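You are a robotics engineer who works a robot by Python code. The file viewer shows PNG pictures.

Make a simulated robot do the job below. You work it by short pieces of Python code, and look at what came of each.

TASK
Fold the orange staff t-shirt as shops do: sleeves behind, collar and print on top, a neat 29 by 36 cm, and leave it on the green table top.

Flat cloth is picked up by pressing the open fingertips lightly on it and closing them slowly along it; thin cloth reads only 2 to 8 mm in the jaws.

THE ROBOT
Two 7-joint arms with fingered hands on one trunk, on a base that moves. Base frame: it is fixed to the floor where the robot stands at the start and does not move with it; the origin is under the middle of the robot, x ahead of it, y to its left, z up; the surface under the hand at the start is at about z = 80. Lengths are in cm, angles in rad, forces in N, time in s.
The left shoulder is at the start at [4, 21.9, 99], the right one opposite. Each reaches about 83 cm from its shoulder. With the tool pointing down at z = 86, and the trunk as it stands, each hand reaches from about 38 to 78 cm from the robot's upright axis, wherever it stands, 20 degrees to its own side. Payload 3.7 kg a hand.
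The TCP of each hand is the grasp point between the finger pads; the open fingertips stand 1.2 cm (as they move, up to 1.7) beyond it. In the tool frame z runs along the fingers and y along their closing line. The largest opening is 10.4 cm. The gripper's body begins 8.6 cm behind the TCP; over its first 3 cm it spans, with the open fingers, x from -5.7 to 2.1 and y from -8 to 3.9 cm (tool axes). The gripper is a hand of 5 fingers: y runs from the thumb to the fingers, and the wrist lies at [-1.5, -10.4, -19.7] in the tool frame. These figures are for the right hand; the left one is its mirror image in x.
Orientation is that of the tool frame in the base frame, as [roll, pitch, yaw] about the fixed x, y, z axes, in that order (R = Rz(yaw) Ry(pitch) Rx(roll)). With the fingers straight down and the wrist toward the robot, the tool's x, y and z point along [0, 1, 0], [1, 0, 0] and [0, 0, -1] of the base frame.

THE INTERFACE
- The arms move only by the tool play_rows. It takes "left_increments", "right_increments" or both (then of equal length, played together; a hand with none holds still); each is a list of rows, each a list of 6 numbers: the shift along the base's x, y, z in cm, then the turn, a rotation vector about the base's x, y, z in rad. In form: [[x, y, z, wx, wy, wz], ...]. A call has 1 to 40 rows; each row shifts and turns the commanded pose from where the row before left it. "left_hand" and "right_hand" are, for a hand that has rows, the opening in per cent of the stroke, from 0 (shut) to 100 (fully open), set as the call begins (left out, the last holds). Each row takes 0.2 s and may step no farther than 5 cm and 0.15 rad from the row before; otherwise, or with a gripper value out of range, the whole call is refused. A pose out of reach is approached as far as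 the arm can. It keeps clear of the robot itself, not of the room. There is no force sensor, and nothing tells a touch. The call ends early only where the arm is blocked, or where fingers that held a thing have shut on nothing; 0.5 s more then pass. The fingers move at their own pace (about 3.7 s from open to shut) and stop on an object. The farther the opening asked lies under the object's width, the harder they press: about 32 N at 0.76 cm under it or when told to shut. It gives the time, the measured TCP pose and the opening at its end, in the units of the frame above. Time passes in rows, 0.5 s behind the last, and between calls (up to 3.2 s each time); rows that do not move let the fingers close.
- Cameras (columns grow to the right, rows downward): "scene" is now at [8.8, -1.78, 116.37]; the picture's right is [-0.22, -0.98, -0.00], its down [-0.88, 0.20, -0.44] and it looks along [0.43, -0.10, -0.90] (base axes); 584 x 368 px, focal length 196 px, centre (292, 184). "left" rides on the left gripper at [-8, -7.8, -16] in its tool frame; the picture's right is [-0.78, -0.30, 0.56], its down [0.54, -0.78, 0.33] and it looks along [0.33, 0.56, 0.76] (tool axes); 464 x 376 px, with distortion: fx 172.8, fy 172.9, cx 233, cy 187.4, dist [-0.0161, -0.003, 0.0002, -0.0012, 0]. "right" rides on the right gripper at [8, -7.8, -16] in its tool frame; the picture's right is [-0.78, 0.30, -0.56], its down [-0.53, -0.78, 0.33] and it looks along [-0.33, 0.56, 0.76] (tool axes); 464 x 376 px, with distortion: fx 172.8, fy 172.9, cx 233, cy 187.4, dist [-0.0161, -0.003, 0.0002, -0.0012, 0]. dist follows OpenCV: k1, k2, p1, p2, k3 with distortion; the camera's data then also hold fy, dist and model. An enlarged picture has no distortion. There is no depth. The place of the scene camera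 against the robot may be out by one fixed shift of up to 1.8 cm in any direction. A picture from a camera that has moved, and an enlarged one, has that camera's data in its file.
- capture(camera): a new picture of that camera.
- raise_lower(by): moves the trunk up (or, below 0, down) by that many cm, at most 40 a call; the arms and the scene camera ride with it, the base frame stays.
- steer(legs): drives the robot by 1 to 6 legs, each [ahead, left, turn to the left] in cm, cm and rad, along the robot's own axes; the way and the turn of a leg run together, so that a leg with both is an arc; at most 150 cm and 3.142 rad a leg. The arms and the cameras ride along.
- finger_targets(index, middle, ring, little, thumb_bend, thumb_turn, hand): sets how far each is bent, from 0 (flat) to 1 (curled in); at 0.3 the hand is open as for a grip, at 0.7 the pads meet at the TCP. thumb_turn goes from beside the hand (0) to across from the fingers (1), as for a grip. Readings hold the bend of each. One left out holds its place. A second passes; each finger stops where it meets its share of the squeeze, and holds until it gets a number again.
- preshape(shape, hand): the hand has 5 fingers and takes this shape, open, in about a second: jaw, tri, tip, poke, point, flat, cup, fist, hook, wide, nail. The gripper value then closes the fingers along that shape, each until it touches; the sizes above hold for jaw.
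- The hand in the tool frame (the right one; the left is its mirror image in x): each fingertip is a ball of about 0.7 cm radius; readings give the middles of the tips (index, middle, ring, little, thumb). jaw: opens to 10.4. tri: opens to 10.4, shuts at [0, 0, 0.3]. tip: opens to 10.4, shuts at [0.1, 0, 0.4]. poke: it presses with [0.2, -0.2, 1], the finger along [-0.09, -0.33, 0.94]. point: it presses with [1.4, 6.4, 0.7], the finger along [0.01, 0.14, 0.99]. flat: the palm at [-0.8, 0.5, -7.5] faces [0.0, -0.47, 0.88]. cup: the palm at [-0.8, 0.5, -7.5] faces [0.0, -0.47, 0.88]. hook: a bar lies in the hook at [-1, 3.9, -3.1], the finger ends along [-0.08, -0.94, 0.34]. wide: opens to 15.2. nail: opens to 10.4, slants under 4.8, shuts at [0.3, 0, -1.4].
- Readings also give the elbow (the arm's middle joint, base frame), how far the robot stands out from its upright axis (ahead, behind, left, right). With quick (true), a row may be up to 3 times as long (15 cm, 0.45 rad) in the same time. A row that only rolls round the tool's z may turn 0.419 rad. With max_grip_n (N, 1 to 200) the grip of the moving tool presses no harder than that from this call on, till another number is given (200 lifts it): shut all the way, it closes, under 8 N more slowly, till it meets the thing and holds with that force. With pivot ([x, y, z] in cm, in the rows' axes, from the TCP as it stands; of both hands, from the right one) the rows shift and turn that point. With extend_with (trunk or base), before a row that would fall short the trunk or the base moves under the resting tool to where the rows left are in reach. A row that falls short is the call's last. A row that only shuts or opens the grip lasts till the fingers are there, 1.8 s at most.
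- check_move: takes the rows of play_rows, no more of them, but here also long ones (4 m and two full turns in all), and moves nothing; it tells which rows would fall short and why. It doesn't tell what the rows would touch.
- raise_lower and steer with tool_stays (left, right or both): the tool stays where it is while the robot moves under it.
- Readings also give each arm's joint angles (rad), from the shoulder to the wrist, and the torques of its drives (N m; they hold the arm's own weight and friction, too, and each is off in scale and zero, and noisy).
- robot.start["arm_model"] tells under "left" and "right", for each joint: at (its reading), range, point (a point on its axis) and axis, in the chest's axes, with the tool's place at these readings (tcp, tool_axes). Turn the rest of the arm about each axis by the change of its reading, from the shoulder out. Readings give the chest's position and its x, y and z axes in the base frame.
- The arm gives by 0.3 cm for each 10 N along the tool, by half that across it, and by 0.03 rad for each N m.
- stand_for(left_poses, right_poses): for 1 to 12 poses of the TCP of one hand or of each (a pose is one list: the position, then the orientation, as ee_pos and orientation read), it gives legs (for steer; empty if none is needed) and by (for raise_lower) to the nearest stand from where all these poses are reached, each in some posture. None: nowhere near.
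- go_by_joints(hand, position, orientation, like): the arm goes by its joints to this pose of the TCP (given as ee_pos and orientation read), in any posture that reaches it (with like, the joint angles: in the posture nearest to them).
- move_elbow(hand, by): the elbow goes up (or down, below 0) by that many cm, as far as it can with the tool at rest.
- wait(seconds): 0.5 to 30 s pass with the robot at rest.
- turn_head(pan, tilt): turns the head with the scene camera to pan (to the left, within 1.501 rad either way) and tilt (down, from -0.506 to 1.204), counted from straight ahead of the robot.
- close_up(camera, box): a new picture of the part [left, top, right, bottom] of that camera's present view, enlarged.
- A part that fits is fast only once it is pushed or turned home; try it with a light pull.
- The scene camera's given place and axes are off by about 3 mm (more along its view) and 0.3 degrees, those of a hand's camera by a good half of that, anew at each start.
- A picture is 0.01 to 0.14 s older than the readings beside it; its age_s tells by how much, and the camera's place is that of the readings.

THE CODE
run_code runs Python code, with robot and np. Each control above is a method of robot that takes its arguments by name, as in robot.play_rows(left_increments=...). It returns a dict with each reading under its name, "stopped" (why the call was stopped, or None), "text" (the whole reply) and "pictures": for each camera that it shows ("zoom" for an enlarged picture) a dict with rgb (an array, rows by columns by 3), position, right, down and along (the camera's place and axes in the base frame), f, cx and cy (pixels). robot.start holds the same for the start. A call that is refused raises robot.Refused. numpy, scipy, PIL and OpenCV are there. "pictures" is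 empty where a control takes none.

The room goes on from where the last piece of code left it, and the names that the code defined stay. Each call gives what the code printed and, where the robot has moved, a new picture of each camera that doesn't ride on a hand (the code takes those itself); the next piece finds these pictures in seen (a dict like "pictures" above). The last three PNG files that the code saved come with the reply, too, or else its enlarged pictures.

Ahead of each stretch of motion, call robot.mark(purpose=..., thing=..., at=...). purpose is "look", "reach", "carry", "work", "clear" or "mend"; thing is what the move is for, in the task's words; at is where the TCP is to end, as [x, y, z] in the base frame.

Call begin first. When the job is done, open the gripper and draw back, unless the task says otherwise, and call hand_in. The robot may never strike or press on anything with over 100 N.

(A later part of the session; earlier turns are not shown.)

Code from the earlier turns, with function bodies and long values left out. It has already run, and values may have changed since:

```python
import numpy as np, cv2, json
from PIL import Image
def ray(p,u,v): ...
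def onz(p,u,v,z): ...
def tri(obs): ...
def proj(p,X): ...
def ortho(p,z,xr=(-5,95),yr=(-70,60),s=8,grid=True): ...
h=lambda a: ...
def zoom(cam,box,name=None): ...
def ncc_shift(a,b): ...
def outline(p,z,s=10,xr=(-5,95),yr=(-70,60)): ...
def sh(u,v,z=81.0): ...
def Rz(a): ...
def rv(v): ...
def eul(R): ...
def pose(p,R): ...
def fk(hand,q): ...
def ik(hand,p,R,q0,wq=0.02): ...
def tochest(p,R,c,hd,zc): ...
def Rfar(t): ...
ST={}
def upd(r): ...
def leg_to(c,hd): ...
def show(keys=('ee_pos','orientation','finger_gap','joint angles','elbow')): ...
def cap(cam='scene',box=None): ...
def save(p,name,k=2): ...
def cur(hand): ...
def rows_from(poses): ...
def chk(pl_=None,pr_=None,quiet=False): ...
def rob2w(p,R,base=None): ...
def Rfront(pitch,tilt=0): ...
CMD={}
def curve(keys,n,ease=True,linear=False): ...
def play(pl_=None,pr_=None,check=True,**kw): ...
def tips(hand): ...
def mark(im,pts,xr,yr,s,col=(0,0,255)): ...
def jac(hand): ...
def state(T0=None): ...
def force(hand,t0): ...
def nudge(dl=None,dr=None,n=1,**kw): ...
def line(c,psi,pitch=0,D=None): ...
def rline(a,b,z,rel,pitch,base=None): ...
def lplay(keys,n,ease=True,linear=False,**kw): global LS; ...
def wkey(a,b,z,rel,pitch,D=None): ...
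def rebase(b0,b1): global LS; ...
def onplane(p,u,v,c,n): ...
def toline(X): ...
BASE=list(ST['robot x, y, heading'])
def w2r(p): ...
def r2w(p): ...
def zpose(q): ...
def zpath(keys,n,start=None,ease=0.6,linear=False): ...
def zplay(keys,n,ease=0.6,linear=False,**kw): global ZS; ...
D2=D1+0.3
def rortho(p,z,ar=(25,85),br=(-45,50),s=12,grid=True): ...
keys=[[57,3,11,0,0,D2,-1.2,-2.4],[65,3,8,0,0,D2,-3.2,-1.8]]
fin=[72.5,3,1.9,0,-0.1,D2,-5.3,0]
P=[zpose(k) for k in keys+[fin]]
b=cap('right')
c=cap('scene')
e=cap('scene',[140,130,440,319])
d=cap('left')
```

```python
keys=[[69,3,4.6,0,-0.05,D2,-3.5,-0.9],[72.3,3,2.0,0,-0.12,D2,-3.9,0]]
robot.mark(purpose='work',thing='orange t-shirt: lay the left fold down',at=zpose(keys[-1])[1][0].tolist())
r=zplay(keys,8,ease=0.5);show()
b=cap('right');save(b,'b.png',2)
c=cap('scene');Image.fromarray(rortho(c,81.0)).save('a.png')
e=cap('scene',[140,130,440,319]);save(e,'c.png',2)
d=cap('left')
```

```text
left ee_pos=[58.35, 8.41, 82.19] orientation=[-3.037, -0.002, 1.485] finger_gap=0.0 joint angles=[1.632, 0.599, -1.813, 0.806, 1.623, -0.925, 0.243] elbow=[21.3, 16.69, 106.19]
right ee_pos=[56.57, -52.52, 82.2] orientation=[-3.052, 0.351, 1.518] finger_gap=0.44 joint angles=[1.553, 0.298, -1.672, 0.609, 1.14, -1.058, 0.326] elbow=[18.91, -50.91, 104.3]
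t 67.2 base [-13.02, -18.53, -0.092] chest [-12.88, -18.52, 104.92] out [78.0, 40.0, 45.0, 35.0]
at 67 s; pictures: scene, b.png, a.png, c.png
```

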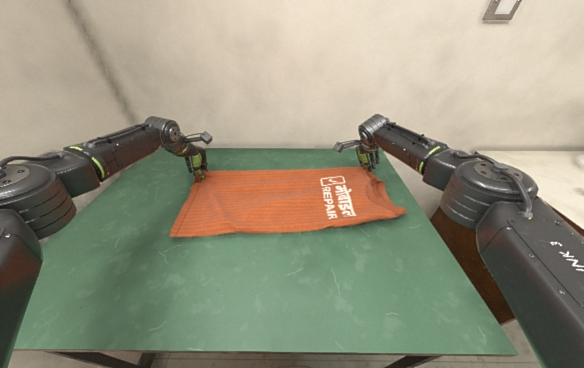

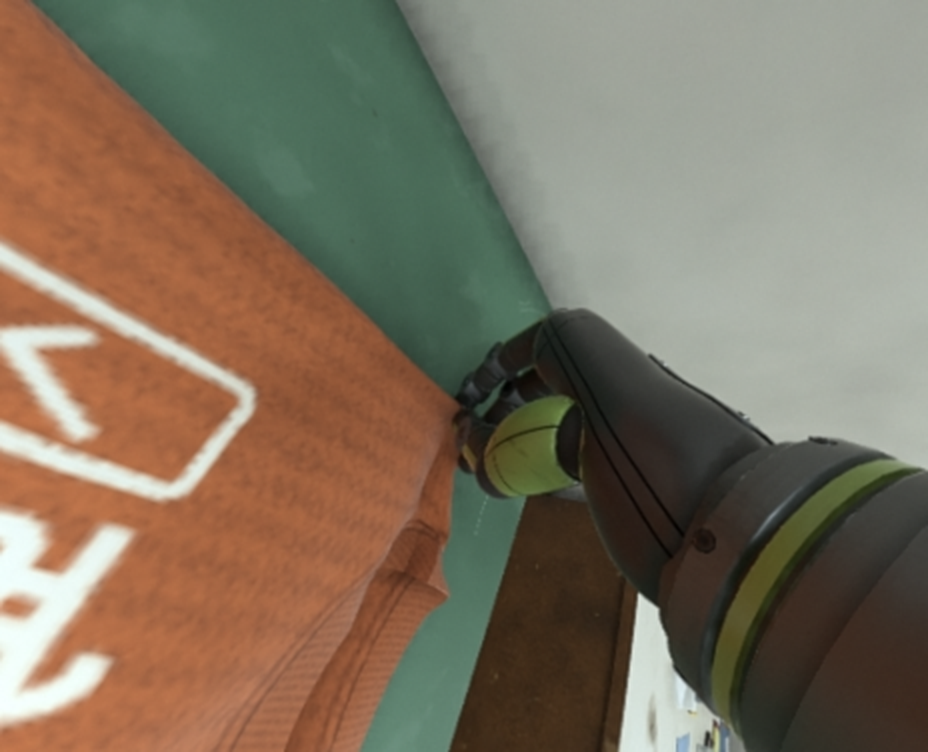

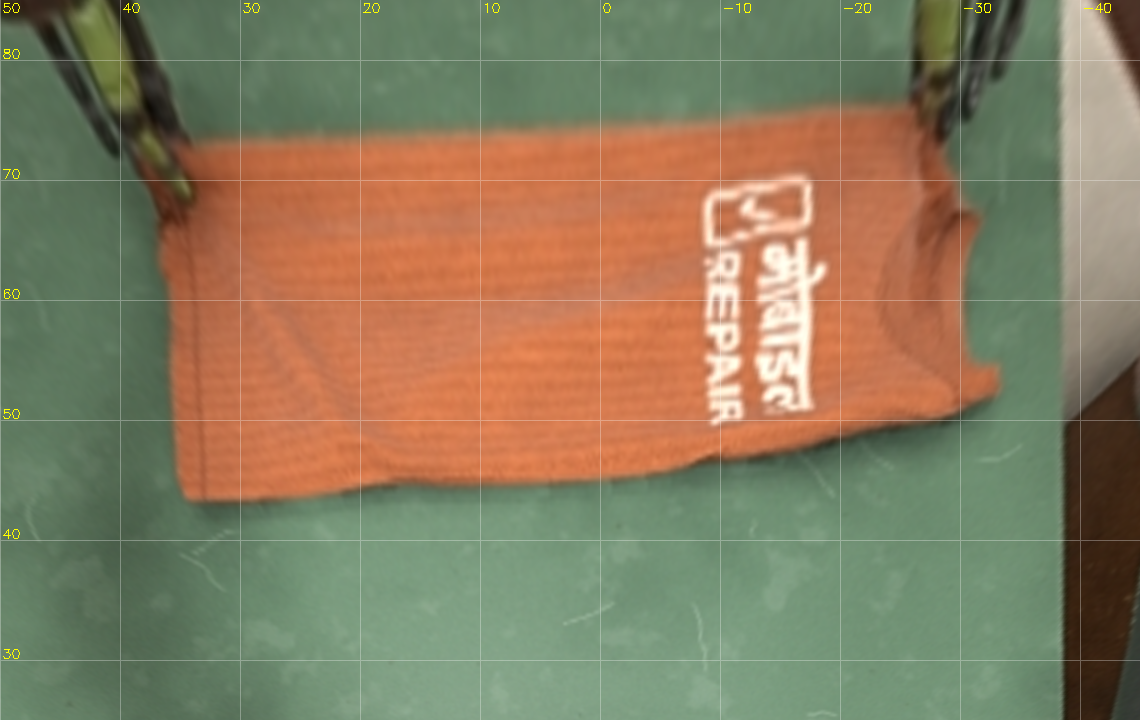

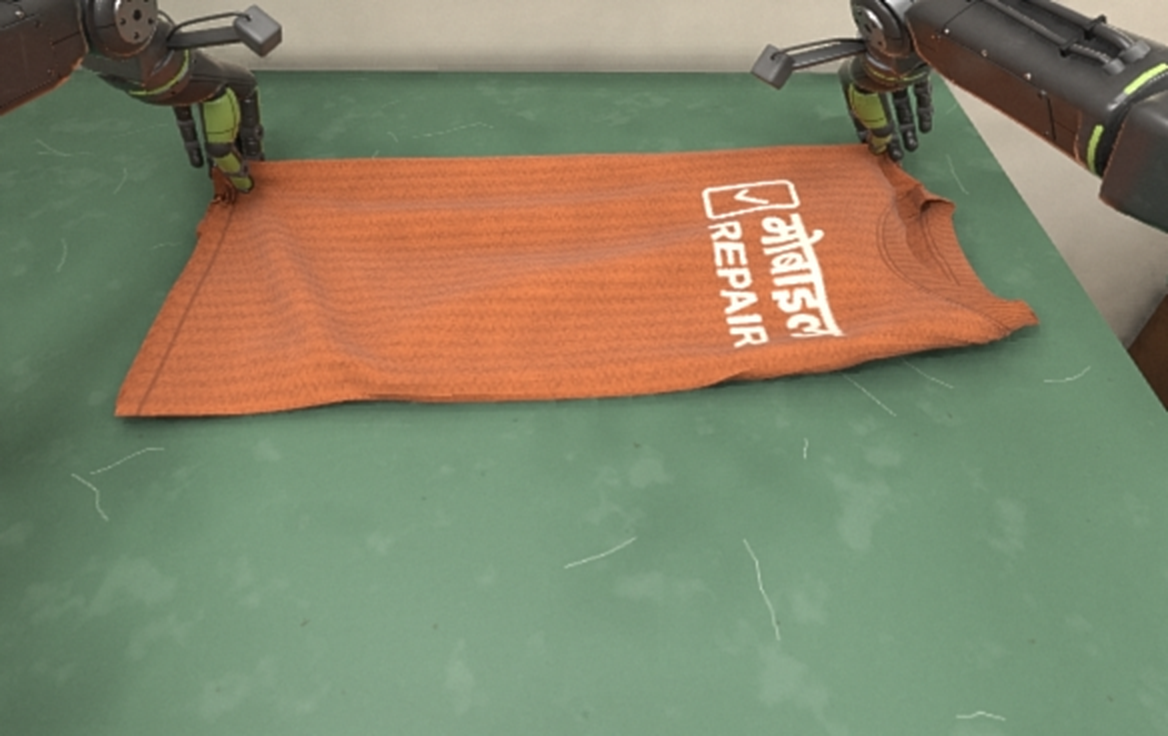

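```python
keys=[[67,3,22,0,0.1,D2,-1,-2.2],[67,3,55.7,0,0.6,D2,0,-2.7]]
robot.mark(purpose='mend',thing='orange t-shirt: lift it to lay the right side fold anew',at=zpose(keys[-1])[1][0].tolist())
r=zplay(keys,24,ease=0.7);show()
print(ST['right_fingertips'],ST['left_fingertips'])
b=cap('right');save(b,'b.png',2)
c=cap('scene');e=cap('scene',[110,0,460,220]);save(e,'c.png',2)
d=cap('left');save(d,'d.png',2)
```

```text
left ee_pos=[56.86, 8.53, 133.18] orientation=[2.533, 0.0, 1.486] finger_gap=0.0 joint angles=[2.307, 0.517, -1.597, 0.63, 1.522, -1.038, 0.134] elbow=[15.0, 14.89, 124.19]
right ee_pos=[51.17, -52.09, 135.94] orientation=[2.478, 0.288, 1.272] finger_gap=0.44 joint angles=[2.299, 0.33, -1.496, 0.67, 1.026, -1.189, 0.284] elbow=[10.78, -51.11, 125.51]
t 72.9 base [-13.02, -18.53, -0.092] chest [-12.97, -18.52, 104.94] out [70.0, 40.0, 42.0, 36.0]
[[0.47, 1.63, 0.42], [-0.97, -1.16, -0.17], [-2.74, -0.06, 0.06], [-4.28, 0.21, -1.27], [0.33, 0.6, -0.5]] [[-0.69, 0.37, 0.42], [1.02, -0.46, 0.23], [2.76, 0.0, 0.09], [4.32, 0.16, -1.18], [-0.5, -1.19, 0.1]]
at 74 s; pictures: scene, b.png, c.png, d.png
```

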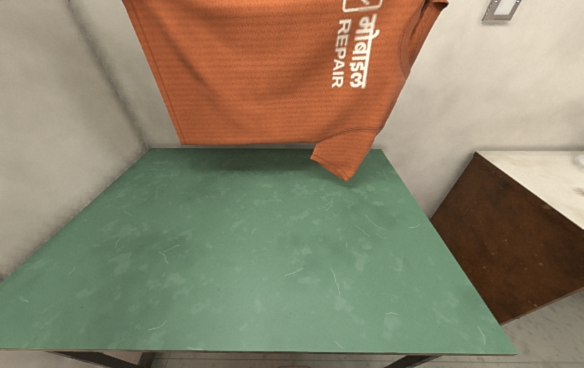

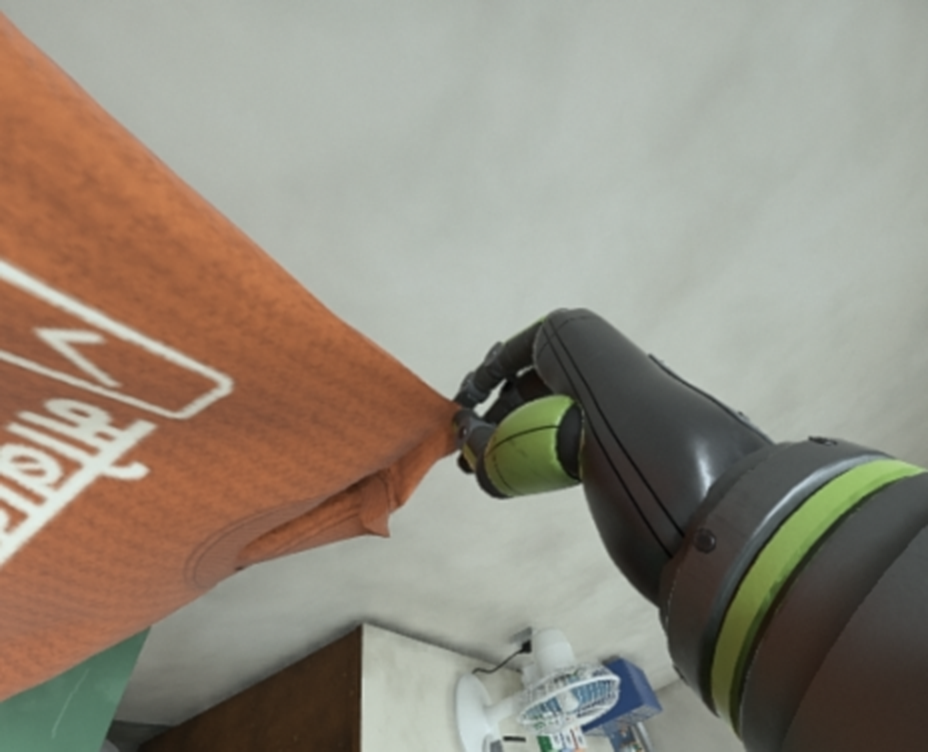

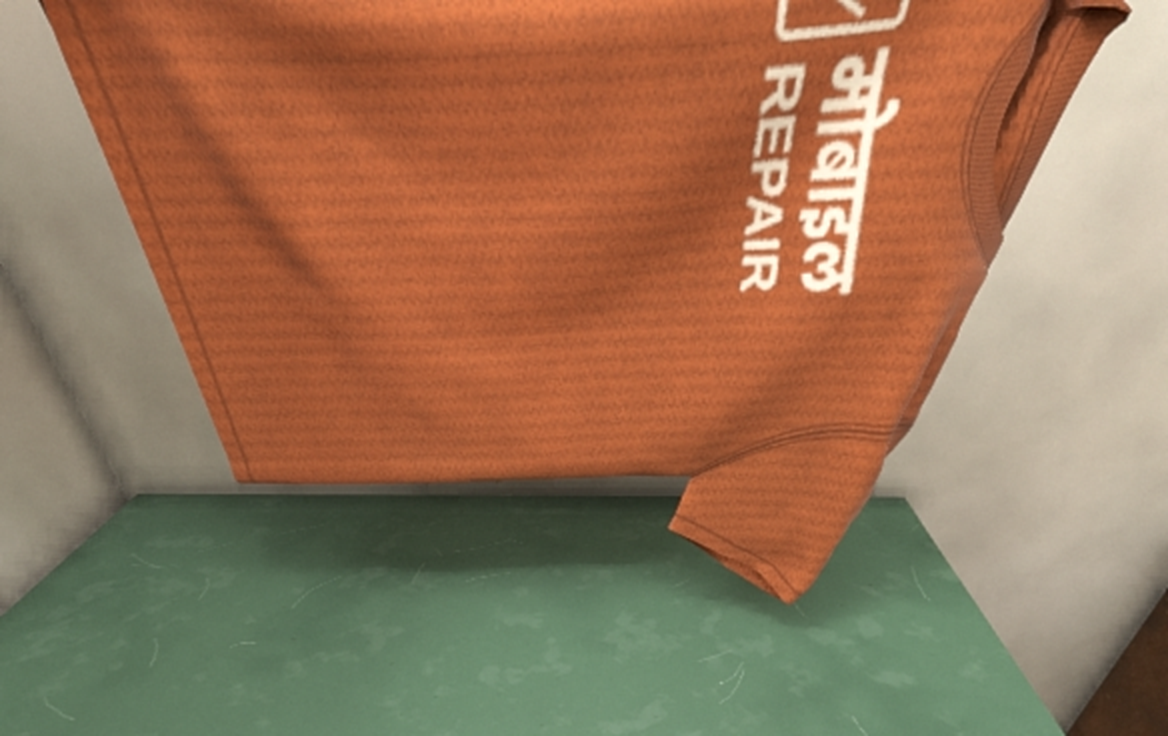

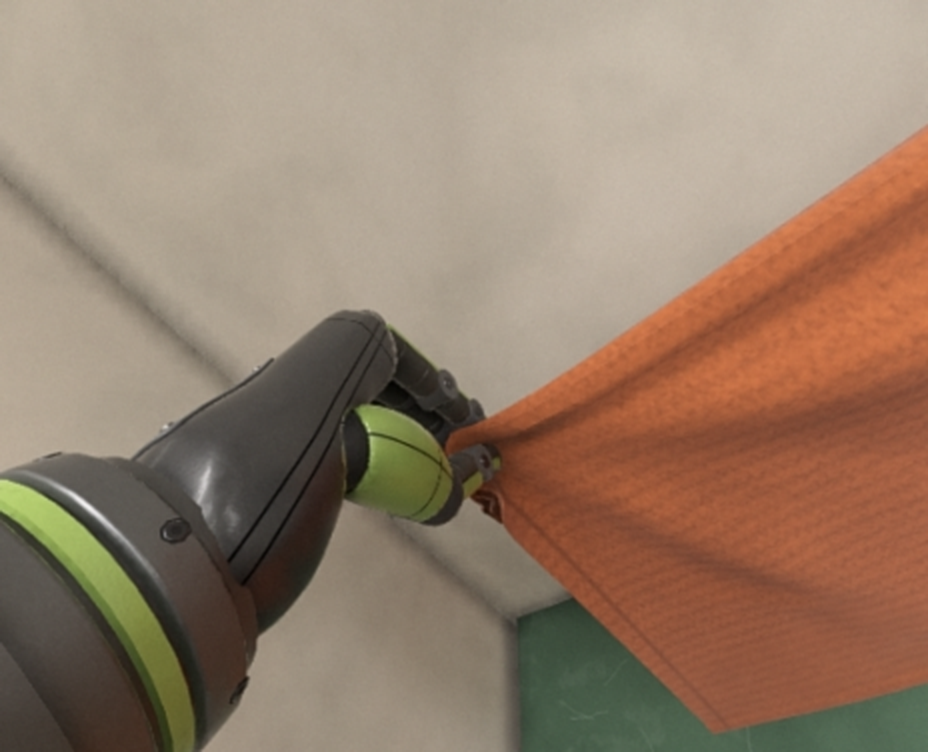

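```python
for z in (80.1,81,82,83,84): print(z,np.round(w2r(onz(e,h(792),h(603),z)),1),'cuff',np.round(w2r(onz(e,h(670),h(527),z+8.3)),1),'armpit',np.round(w2r(onz(e,h(692),h(478),z+13)),1),'seam',np.round(w2r(onz(e,h(895),h(432),z+16.5)),1))
X,er=tri([(e,h(236),h(482)),(d,h(717),h(733))]);print('hem',np.round(w2r(X),1),er)
X,er=tri([(e,h(903),h(22)),(b,h(185),h(418))]);print('box',np.round(w2r(X),1),er)
X,er=tri([(e,h(1130),h(10)),(b,h(389),h(536))]);print('collar tip',np.round(w2r(X),1),er)
f_=cap('scene',[290,110,410,186]);save(f_,'a.png',2)
```

```text
80.1 [ 68.5 -18.9  80.1] cuff [71.  -5.1 88.4] armpit [72.9 -7.2 93.1] seam [ 76.4 -28.3  96.6]
81 [ 67.4 -18.5  81. ] cuff [69.6 -4.9 89.3] armpit [71.3 -6.9 94. ] seam [ 74.4 -27.4  97.5]
82 [ 66.2 -18.1  82. ] cuff [68.  -4.7 90.3] armpit [69.4 -6.7 95. ] seam [ 72.2 -26.3  98.5]
83 [ 64.9 -17.6  83. ] cuff [66.4 -4.6 91.3] armpit [67.6 -6.4 96. ] seam [ 70.1 -25.3  99.5]
84 [ 63.7 -17.2  84. ] cuff [64.9 -4.4 92.3] armpit [65.7 -6.2 97. ] seam [ 67.9 -24.3 100.5]
hem [65.1 34.9 96.9] [0.24, 0.24]
box [ 67.4 -17.3 127.8] [0.39, 0.39]
collar tip [ 66.3 -30.3 128.4] [0.13, 0.13]
at 78 s; pictures: a.png
```

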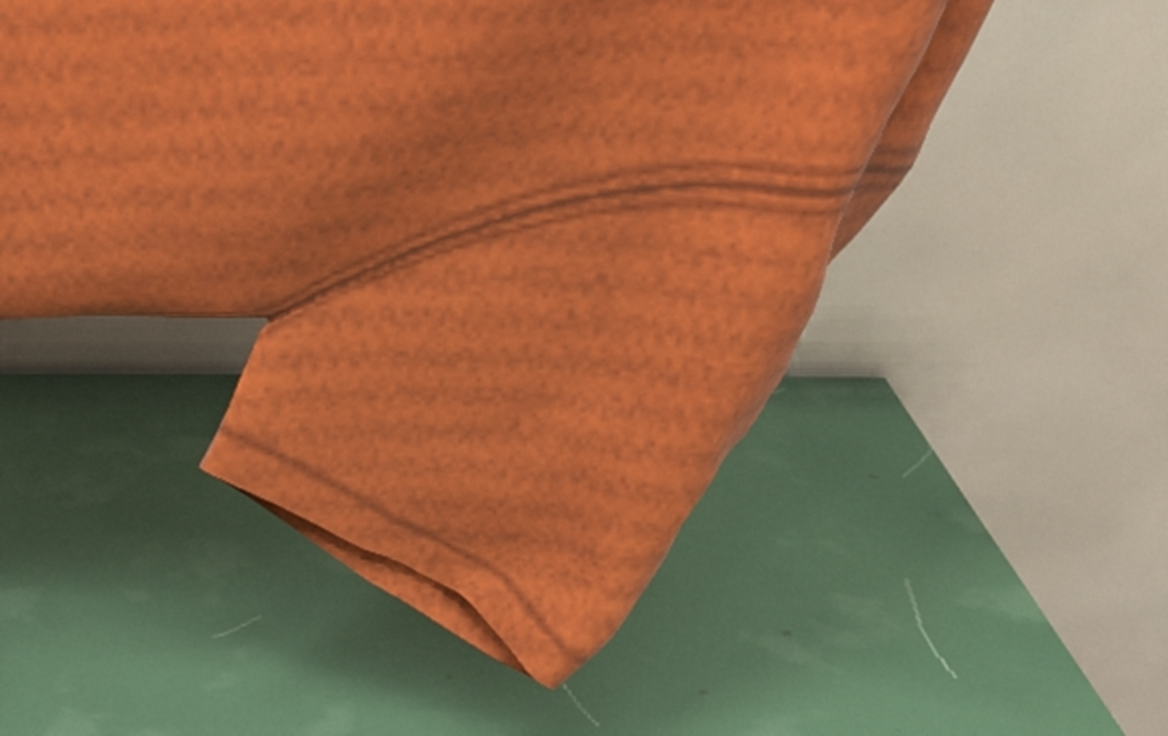

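```python
keys=[[63,3,55,0,0.58,D2,0,-2.7],[61.5,3,53.2,0,0.56,D2,0,-2.7],[56.5,3,51.2,0,0.53,D2,0,-2.7],[46.5,3,40.5,0,0.4,D2,0,-2.7],[41.5,3,37.6,0,0.33,D2,0,-2.7],[35.5,3,30.5,0,0.15,D2,0,-2.7]]
robot.mark(purpose='mend',thing='orange t-shirt: lay its right sleeve and side down, to go behind',at=zpose(keys[-1])[1][0].tolist())
r=zplay(keys,24,ease=0.4);show()
b=cap('right');save(b,'b.png',2)
c=cap('scene');save(c,'c.png',2)
d=cap('left');save(d,'d.png',2)
```

```text
left ee_pos=[25.44, 11.41, 107.96] orientation=[2.977, 0.002, 1.492] finger_gap=0.0 joint angles=[2.55, 1.473, -1.709, 2.232, 1.599, -1.588, 0.766] elbow=[-1.5, 33.89, 109.1]
right ee_pos=[19.79, -49.24, 110.69] orientation=[2.939, 0.35, 1.42] finger_gap=0.44 joint angles=[2.393, 1.087, -1.48, 2.306, 1.487, -1.88, 0.974] elbow=[-2.5, -68.82, 117.3]
t 83.7 base [-13.02, -18.53, -0.092] chest [-13.22, -18.51, 104.98] out [40.0, 40.0, 60.0, 55.0]
at 85 s; pictures: scene, b.png, c.png, d.png
```

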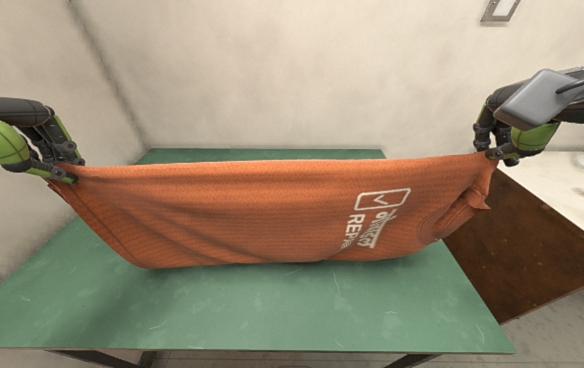

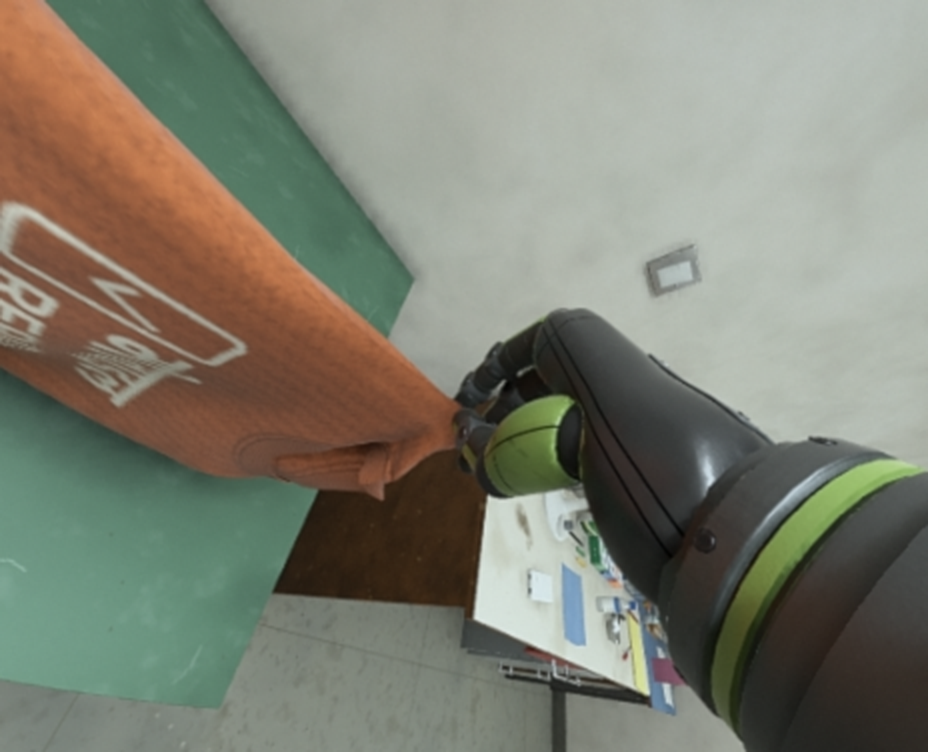

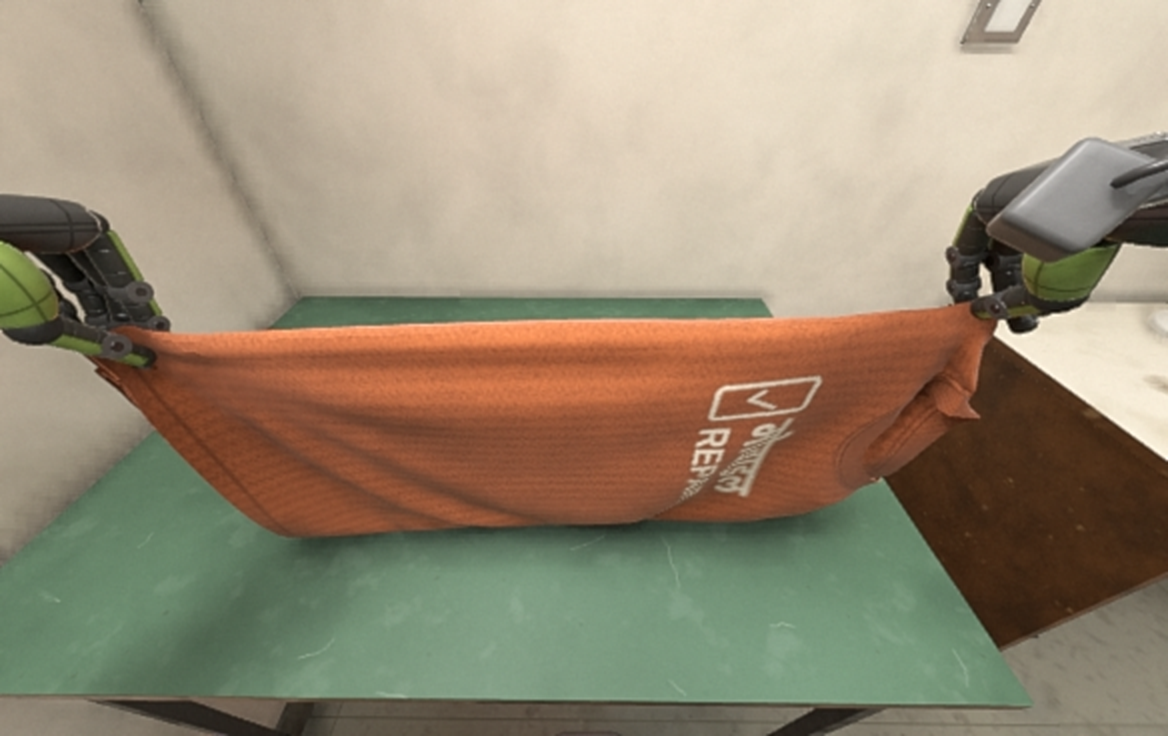

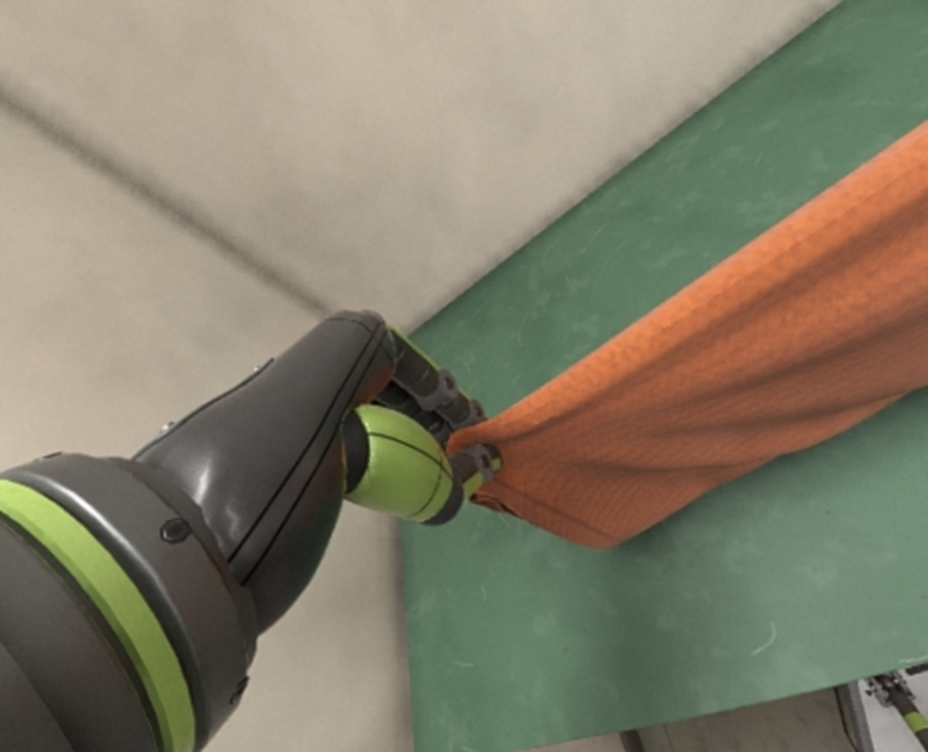

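```python
keys=[[41.5,3,24.3,0,0.1,D2,-0.5,-2.7],[48,3,21.3,0,0.05,D2,-1,-2.7],[53.5,3,16,0,0,D2,-2,-2.5]]
robot.mark(purpose='work',thing='orange t-shirt: fold the front over its right side',at=zpose(keys[-1])[1][0].tolist())
r=zplay(keys,13,ease=0.4);show()
b=cap('right');save(b,'b.png',2)
c=cap('scene');Image.fromarray(rortho(c,81.0)).save('a.png')
e=cap('scene',[130,130,450,331]);save(e,'c.png',2)
d=cap('left')
```

```text
left ee_pos=[41.38, 9.9, 93.7] orientation=[3.128, 0.0, 1.491] finger_gap=0.0 joint angles=[2.124, 1.171, -1.983, 1.85, 1.367, -1.096, 0.745] elbow=[7.49, 30.21, 111.69]
right ee_pos=[37.74, -50.92, 96.2] orientation=[3.108, 0.358, 1.474] finger_gap=0.44 joint angles=[1.965, 0.883, -1.754, 1.862, 1.1, -1.475, 0.862] elbow=[6.8, -65.69, 113.01]
t 88.9 base [-13.02, -18.53, -0.092] chest [-13.08, -18.52, 104.99] out [58.0, 40.0, 58.0, 52.0]
at 91 s; pictures: scene, b.png, a.png, c.png
```

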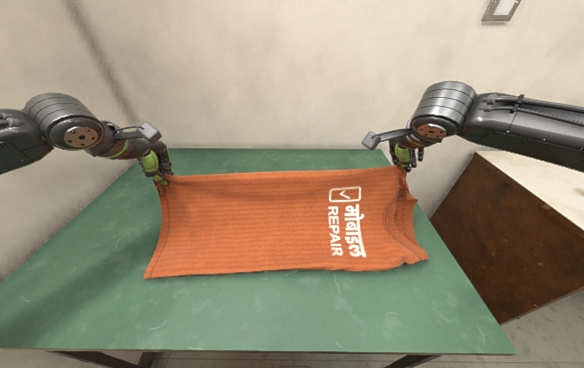

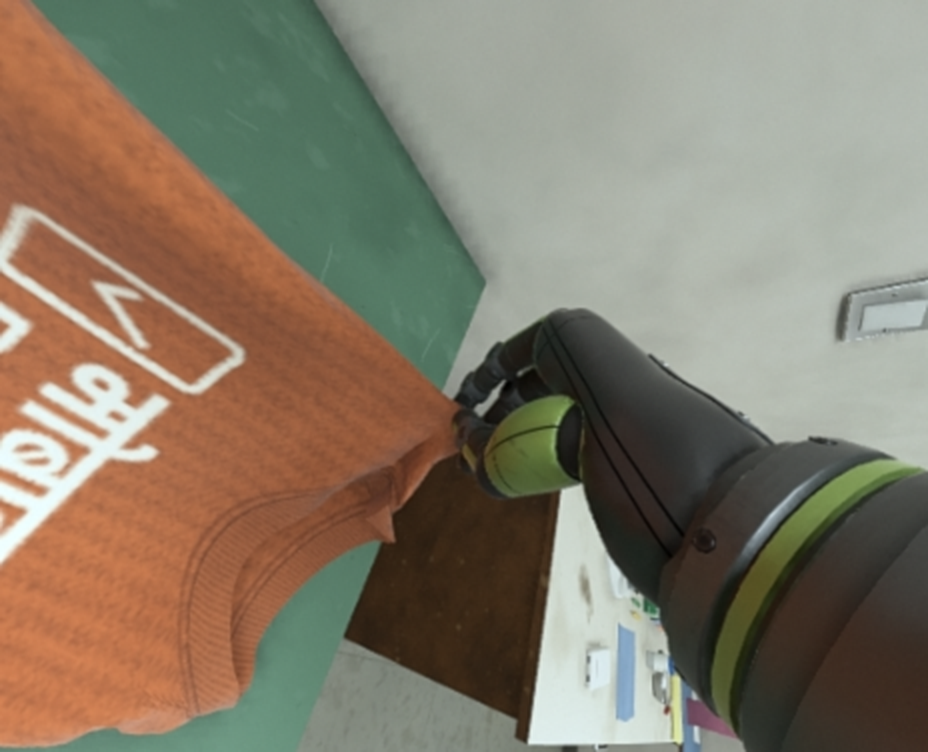

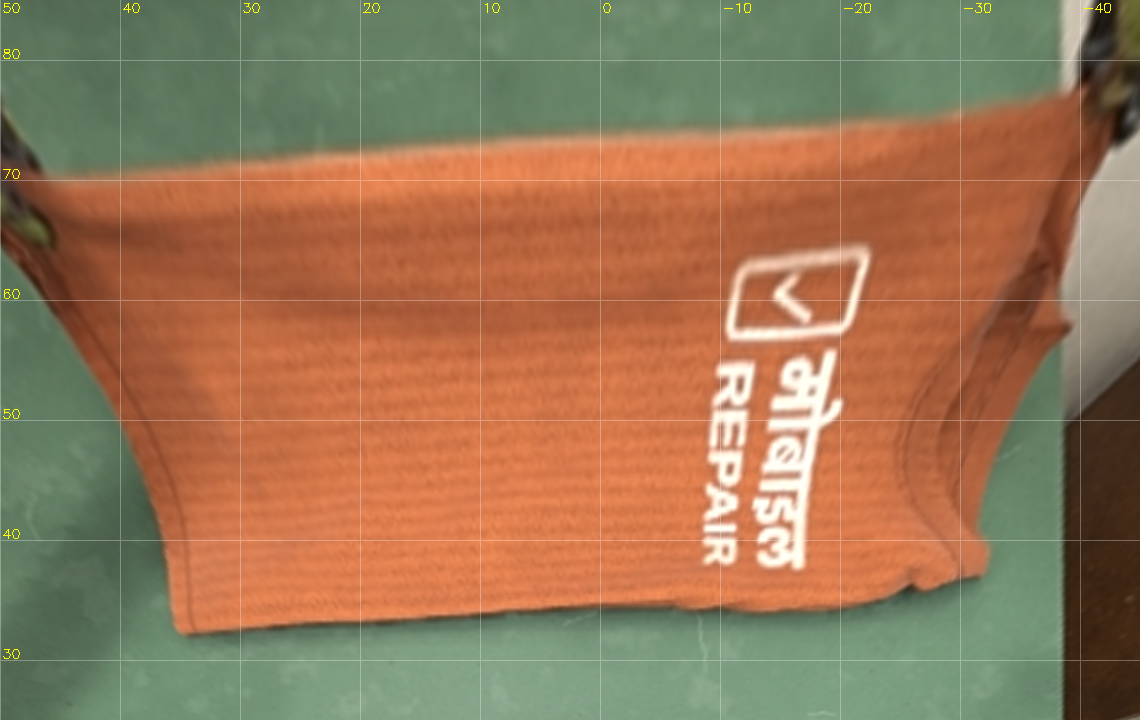

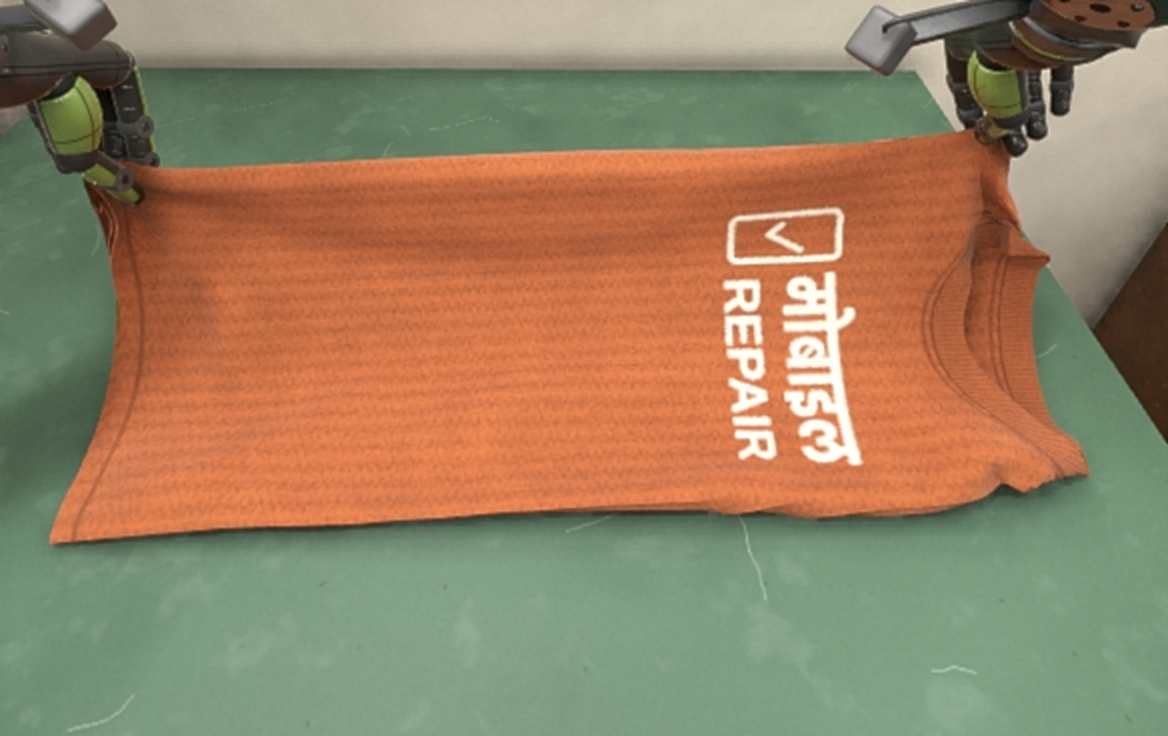

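```python
keys=[[54.3,3,11.8,0,0,D2,-2.3,-2.4],[59.7,3,8.7,0,-0.08,D2,-2.9,-1.8],[65.2,3,2.0,0,-0.25,D2,-3.6,0]]
robot.mark(purpose='work',thing='orange t-shirt: lay its left side under the front',at=zpose(keys[-1])[1][0].tolist())
r=zplay(keys,15,ease=0.4);show()
b=cap('right');save(b,'b.png',2)
c=cap('scene');Image.fromarray(rortho(c,81.0)).save('a.png')
e=cap('scene',[130,130,450,331]);save(e,'c.png',2)
d=cap('left')
```

```text
left ee_pos=[51.52, 9.02, 82.25] orientation=[-2.906, -0.004, 1.488] finger_gap=0.0 joint angles=[1.775, 0.742, -2.002, 1.129, 1.676, -0.99, 0.394] elbow=[18.59, 20.81, 109.2]
right ee_pos=[49.37, -52.0, 82.18] orientation=[-2.915, 0.346, 1.567] finger_gap=0.44 joint angles=[1.649, 0.501, -1.806, 1.051, 1.222, -1.211, 0.499] elbow=[16.2, -56.71, 106.92]
t 94.5 base [-13.02, -18.53, -0.092] chest [-12.9, -18.55, 105.0] out [71.0, 40.0, 49.0, 42.0]
at 95 s; pictures: scene, b.png, a.png, c.png
```

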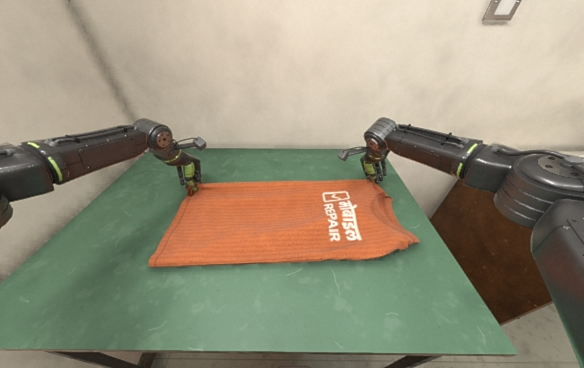

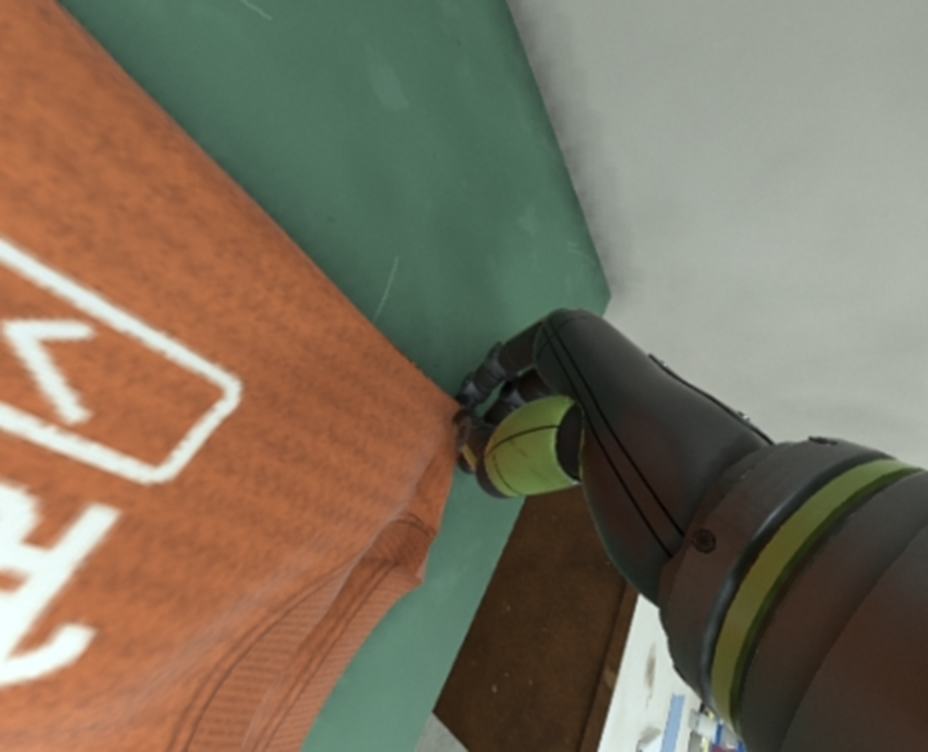

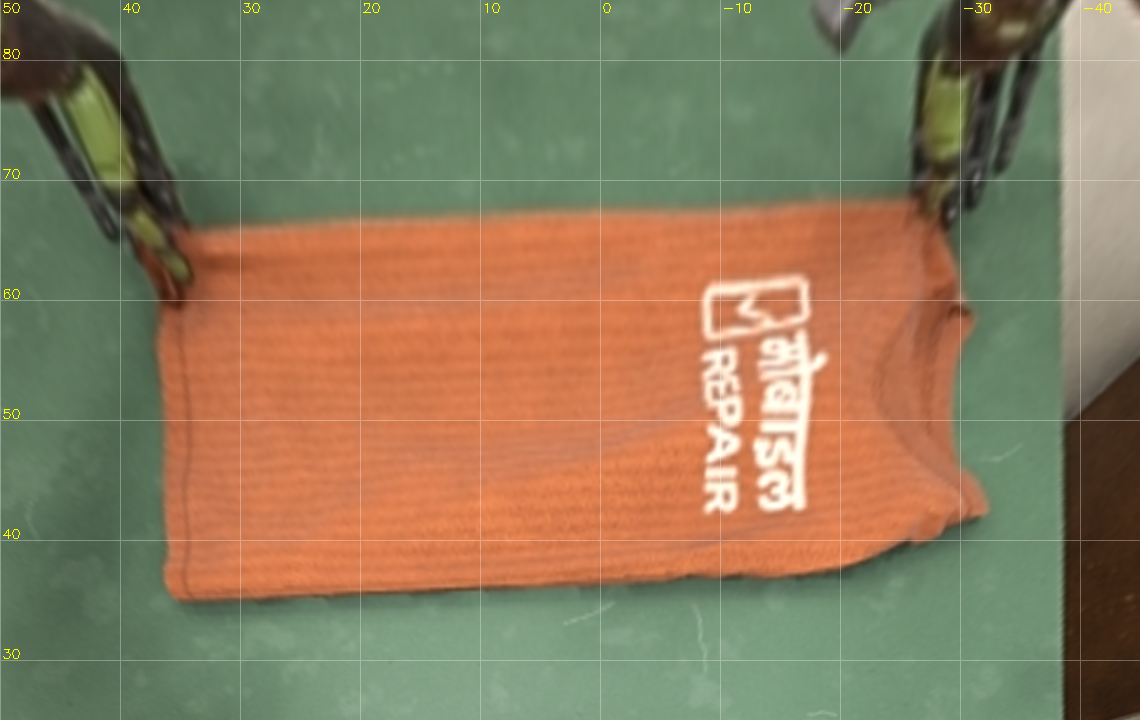

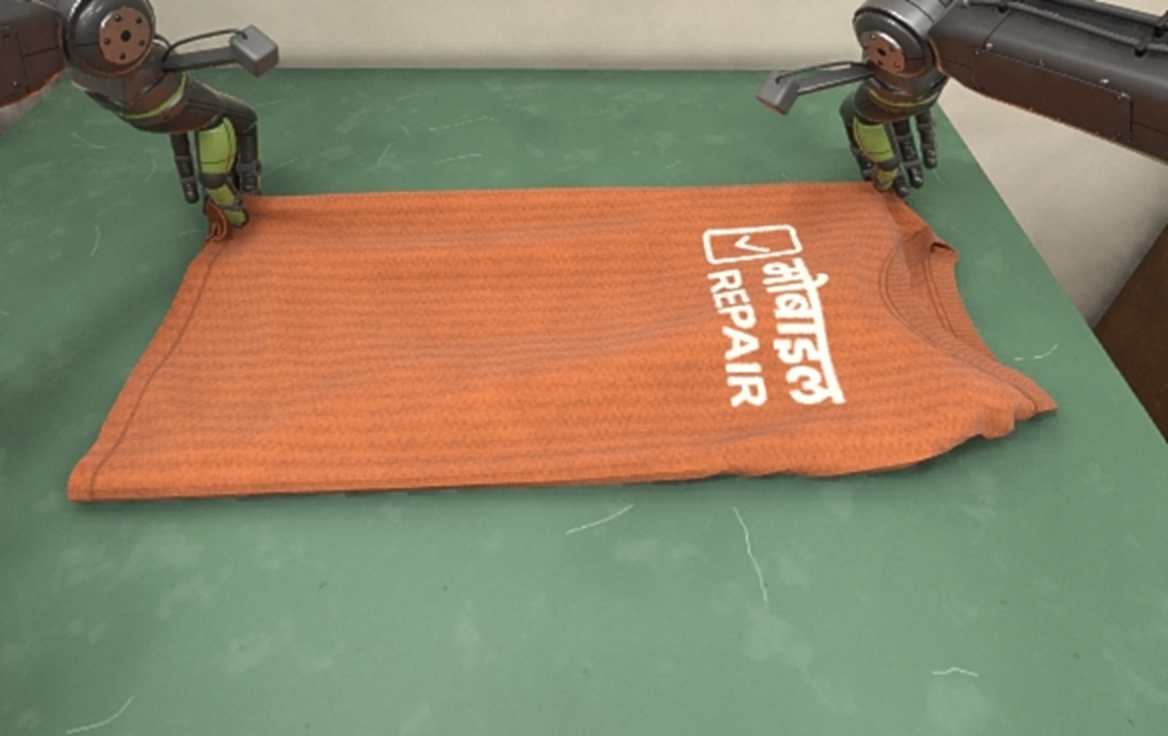

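```python
fw=Rz(BASE[2])[:,0];lf=Rz(BASE[2])[:,1];up=np.array([0,0,1.])
def seq(hand,offs):
    p,R=CMD[hand];return [(p,R)]+[(p+o,R) for o in offs]
offs=[0*up,0*up,0*up,0.3*up+0.2*fw,1.0*up+0.7*fw,2.2*up+1.0*fw,4*up+0.8*fw,6.5*up,9*up-1.2*fw,11*up-2.5*fw,12*up-3*fw]
robot.mark(purpose='clear',thing='orange t-shirt: let go of the left fold',at=(CMD['right'][0]+offs[-1]).tolist())
r=play(seq('left',offs),seq('right',offs),left_hand=62,right_hand=62);show()
b=cap('right');save(b,'b.png',2)
c=cap('scene');Image.fromarray(rortho(c,81.0)).save('a.png')
e=cap('scene',[130,130,450,331]);save(e,'c.png',2)
d=cap('left')
```

```text
left ee_pos=[48.5, 9.26, 94.19] orientation=[-2.906, -0.002, 1.488] finger_gap=6.47 joint angles=[2.018, 0.81, -1.972, 1.244, 1.716, -1.223, 0.41] elbow=[15.81, 22.61, 114.4]
right ee_pos=[46.41, -51.74, 94.21] orientation=[-2.91, 0.344, 1.572] finger_gap=6.6 joint angles=[1.857, 0.569, -1.745, 1.182, 1.309, -1.433, 0.454] elbow=[14.09, -58.5, 112.61]
t 98.9 base [-13.02, -18.53, -0.092] chest [-12.95, -18.52, 105.07] out [70.0, 40.0, 51.0, 44.0]
at 99 s; pictures: scene, b.png, a.png, c.png
```

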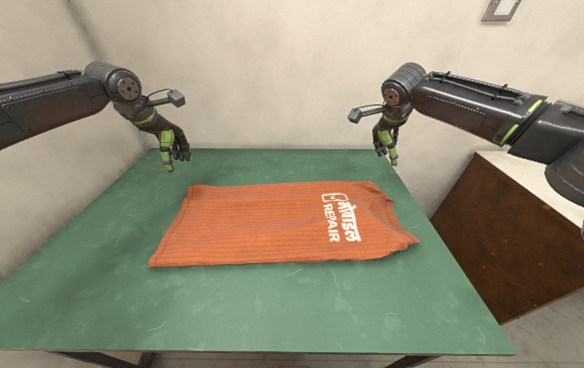

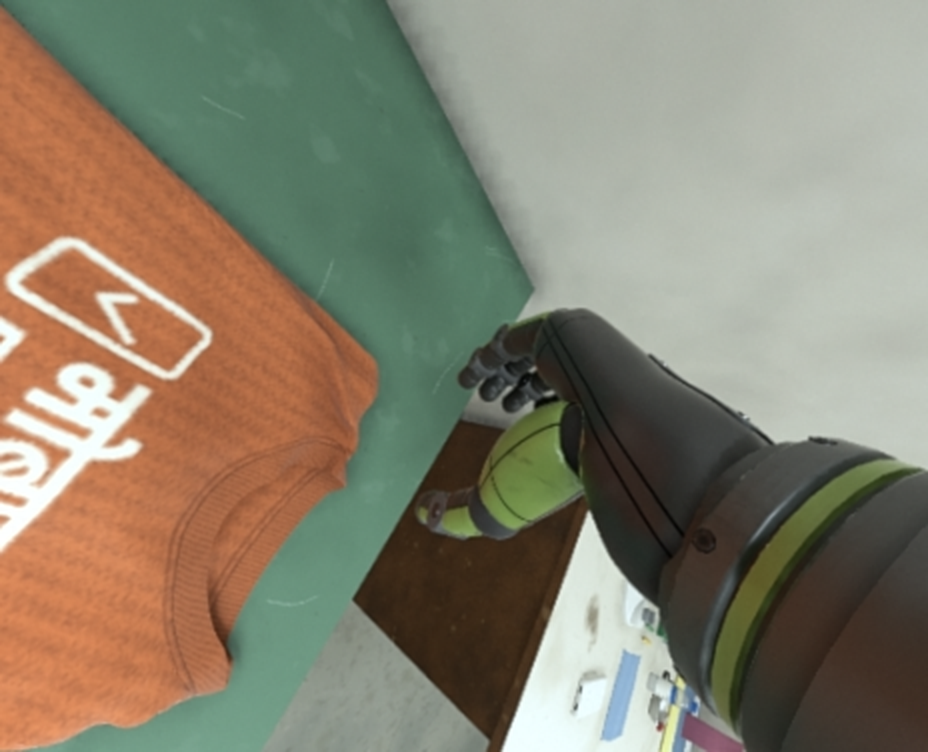

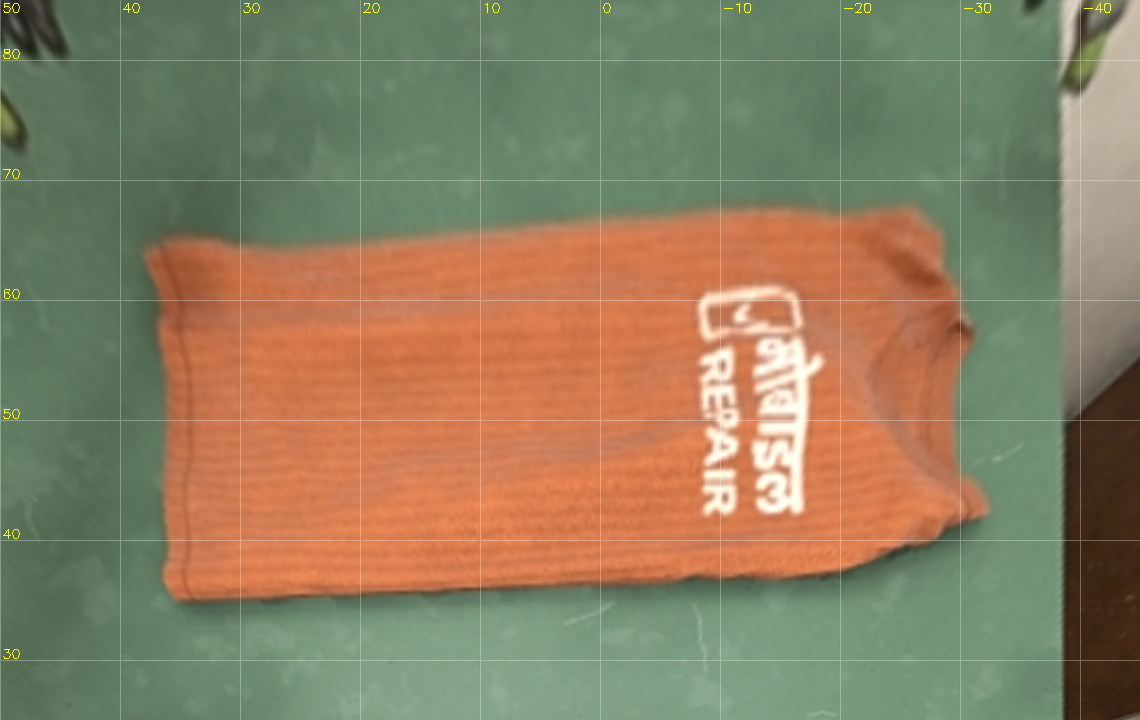

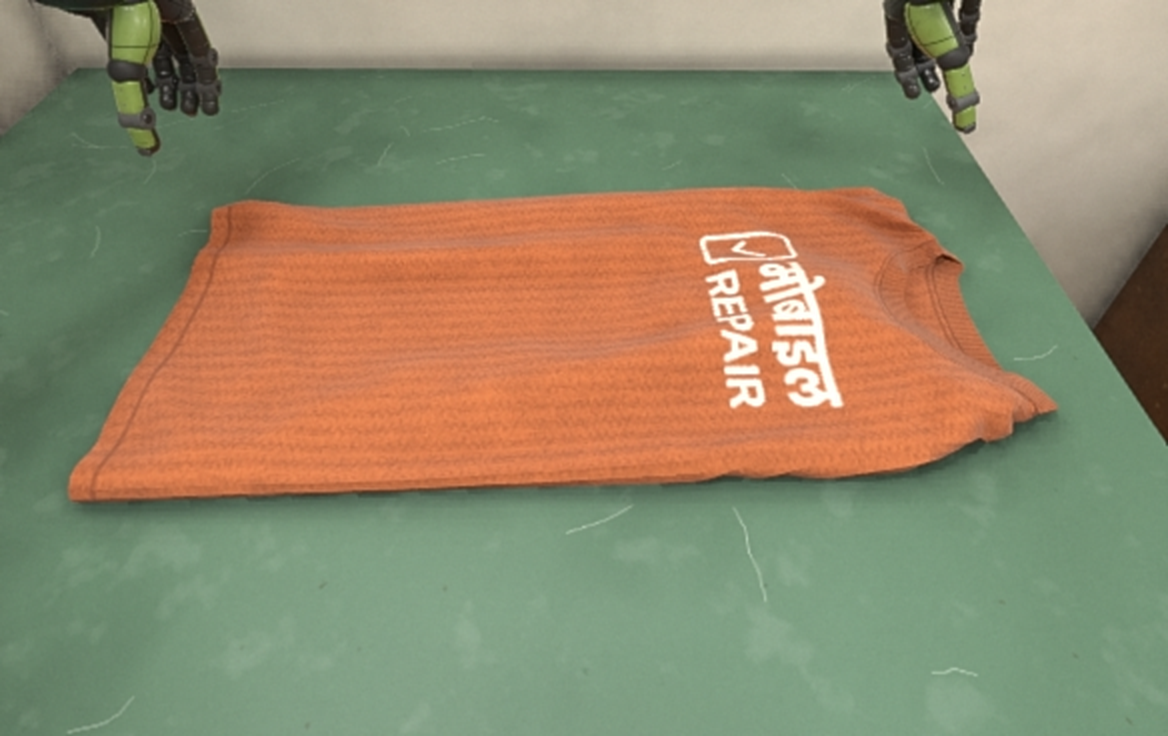

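```python
A=rortho(d,81.2);B=rortho(b,81.2)
Image.fromarray(A).save('a.png');Image.fromarray(B).save('b.png')
save(d,'d.png',2)
```

```text
at 99 s; pictures: a.png, b.png, d.png
```

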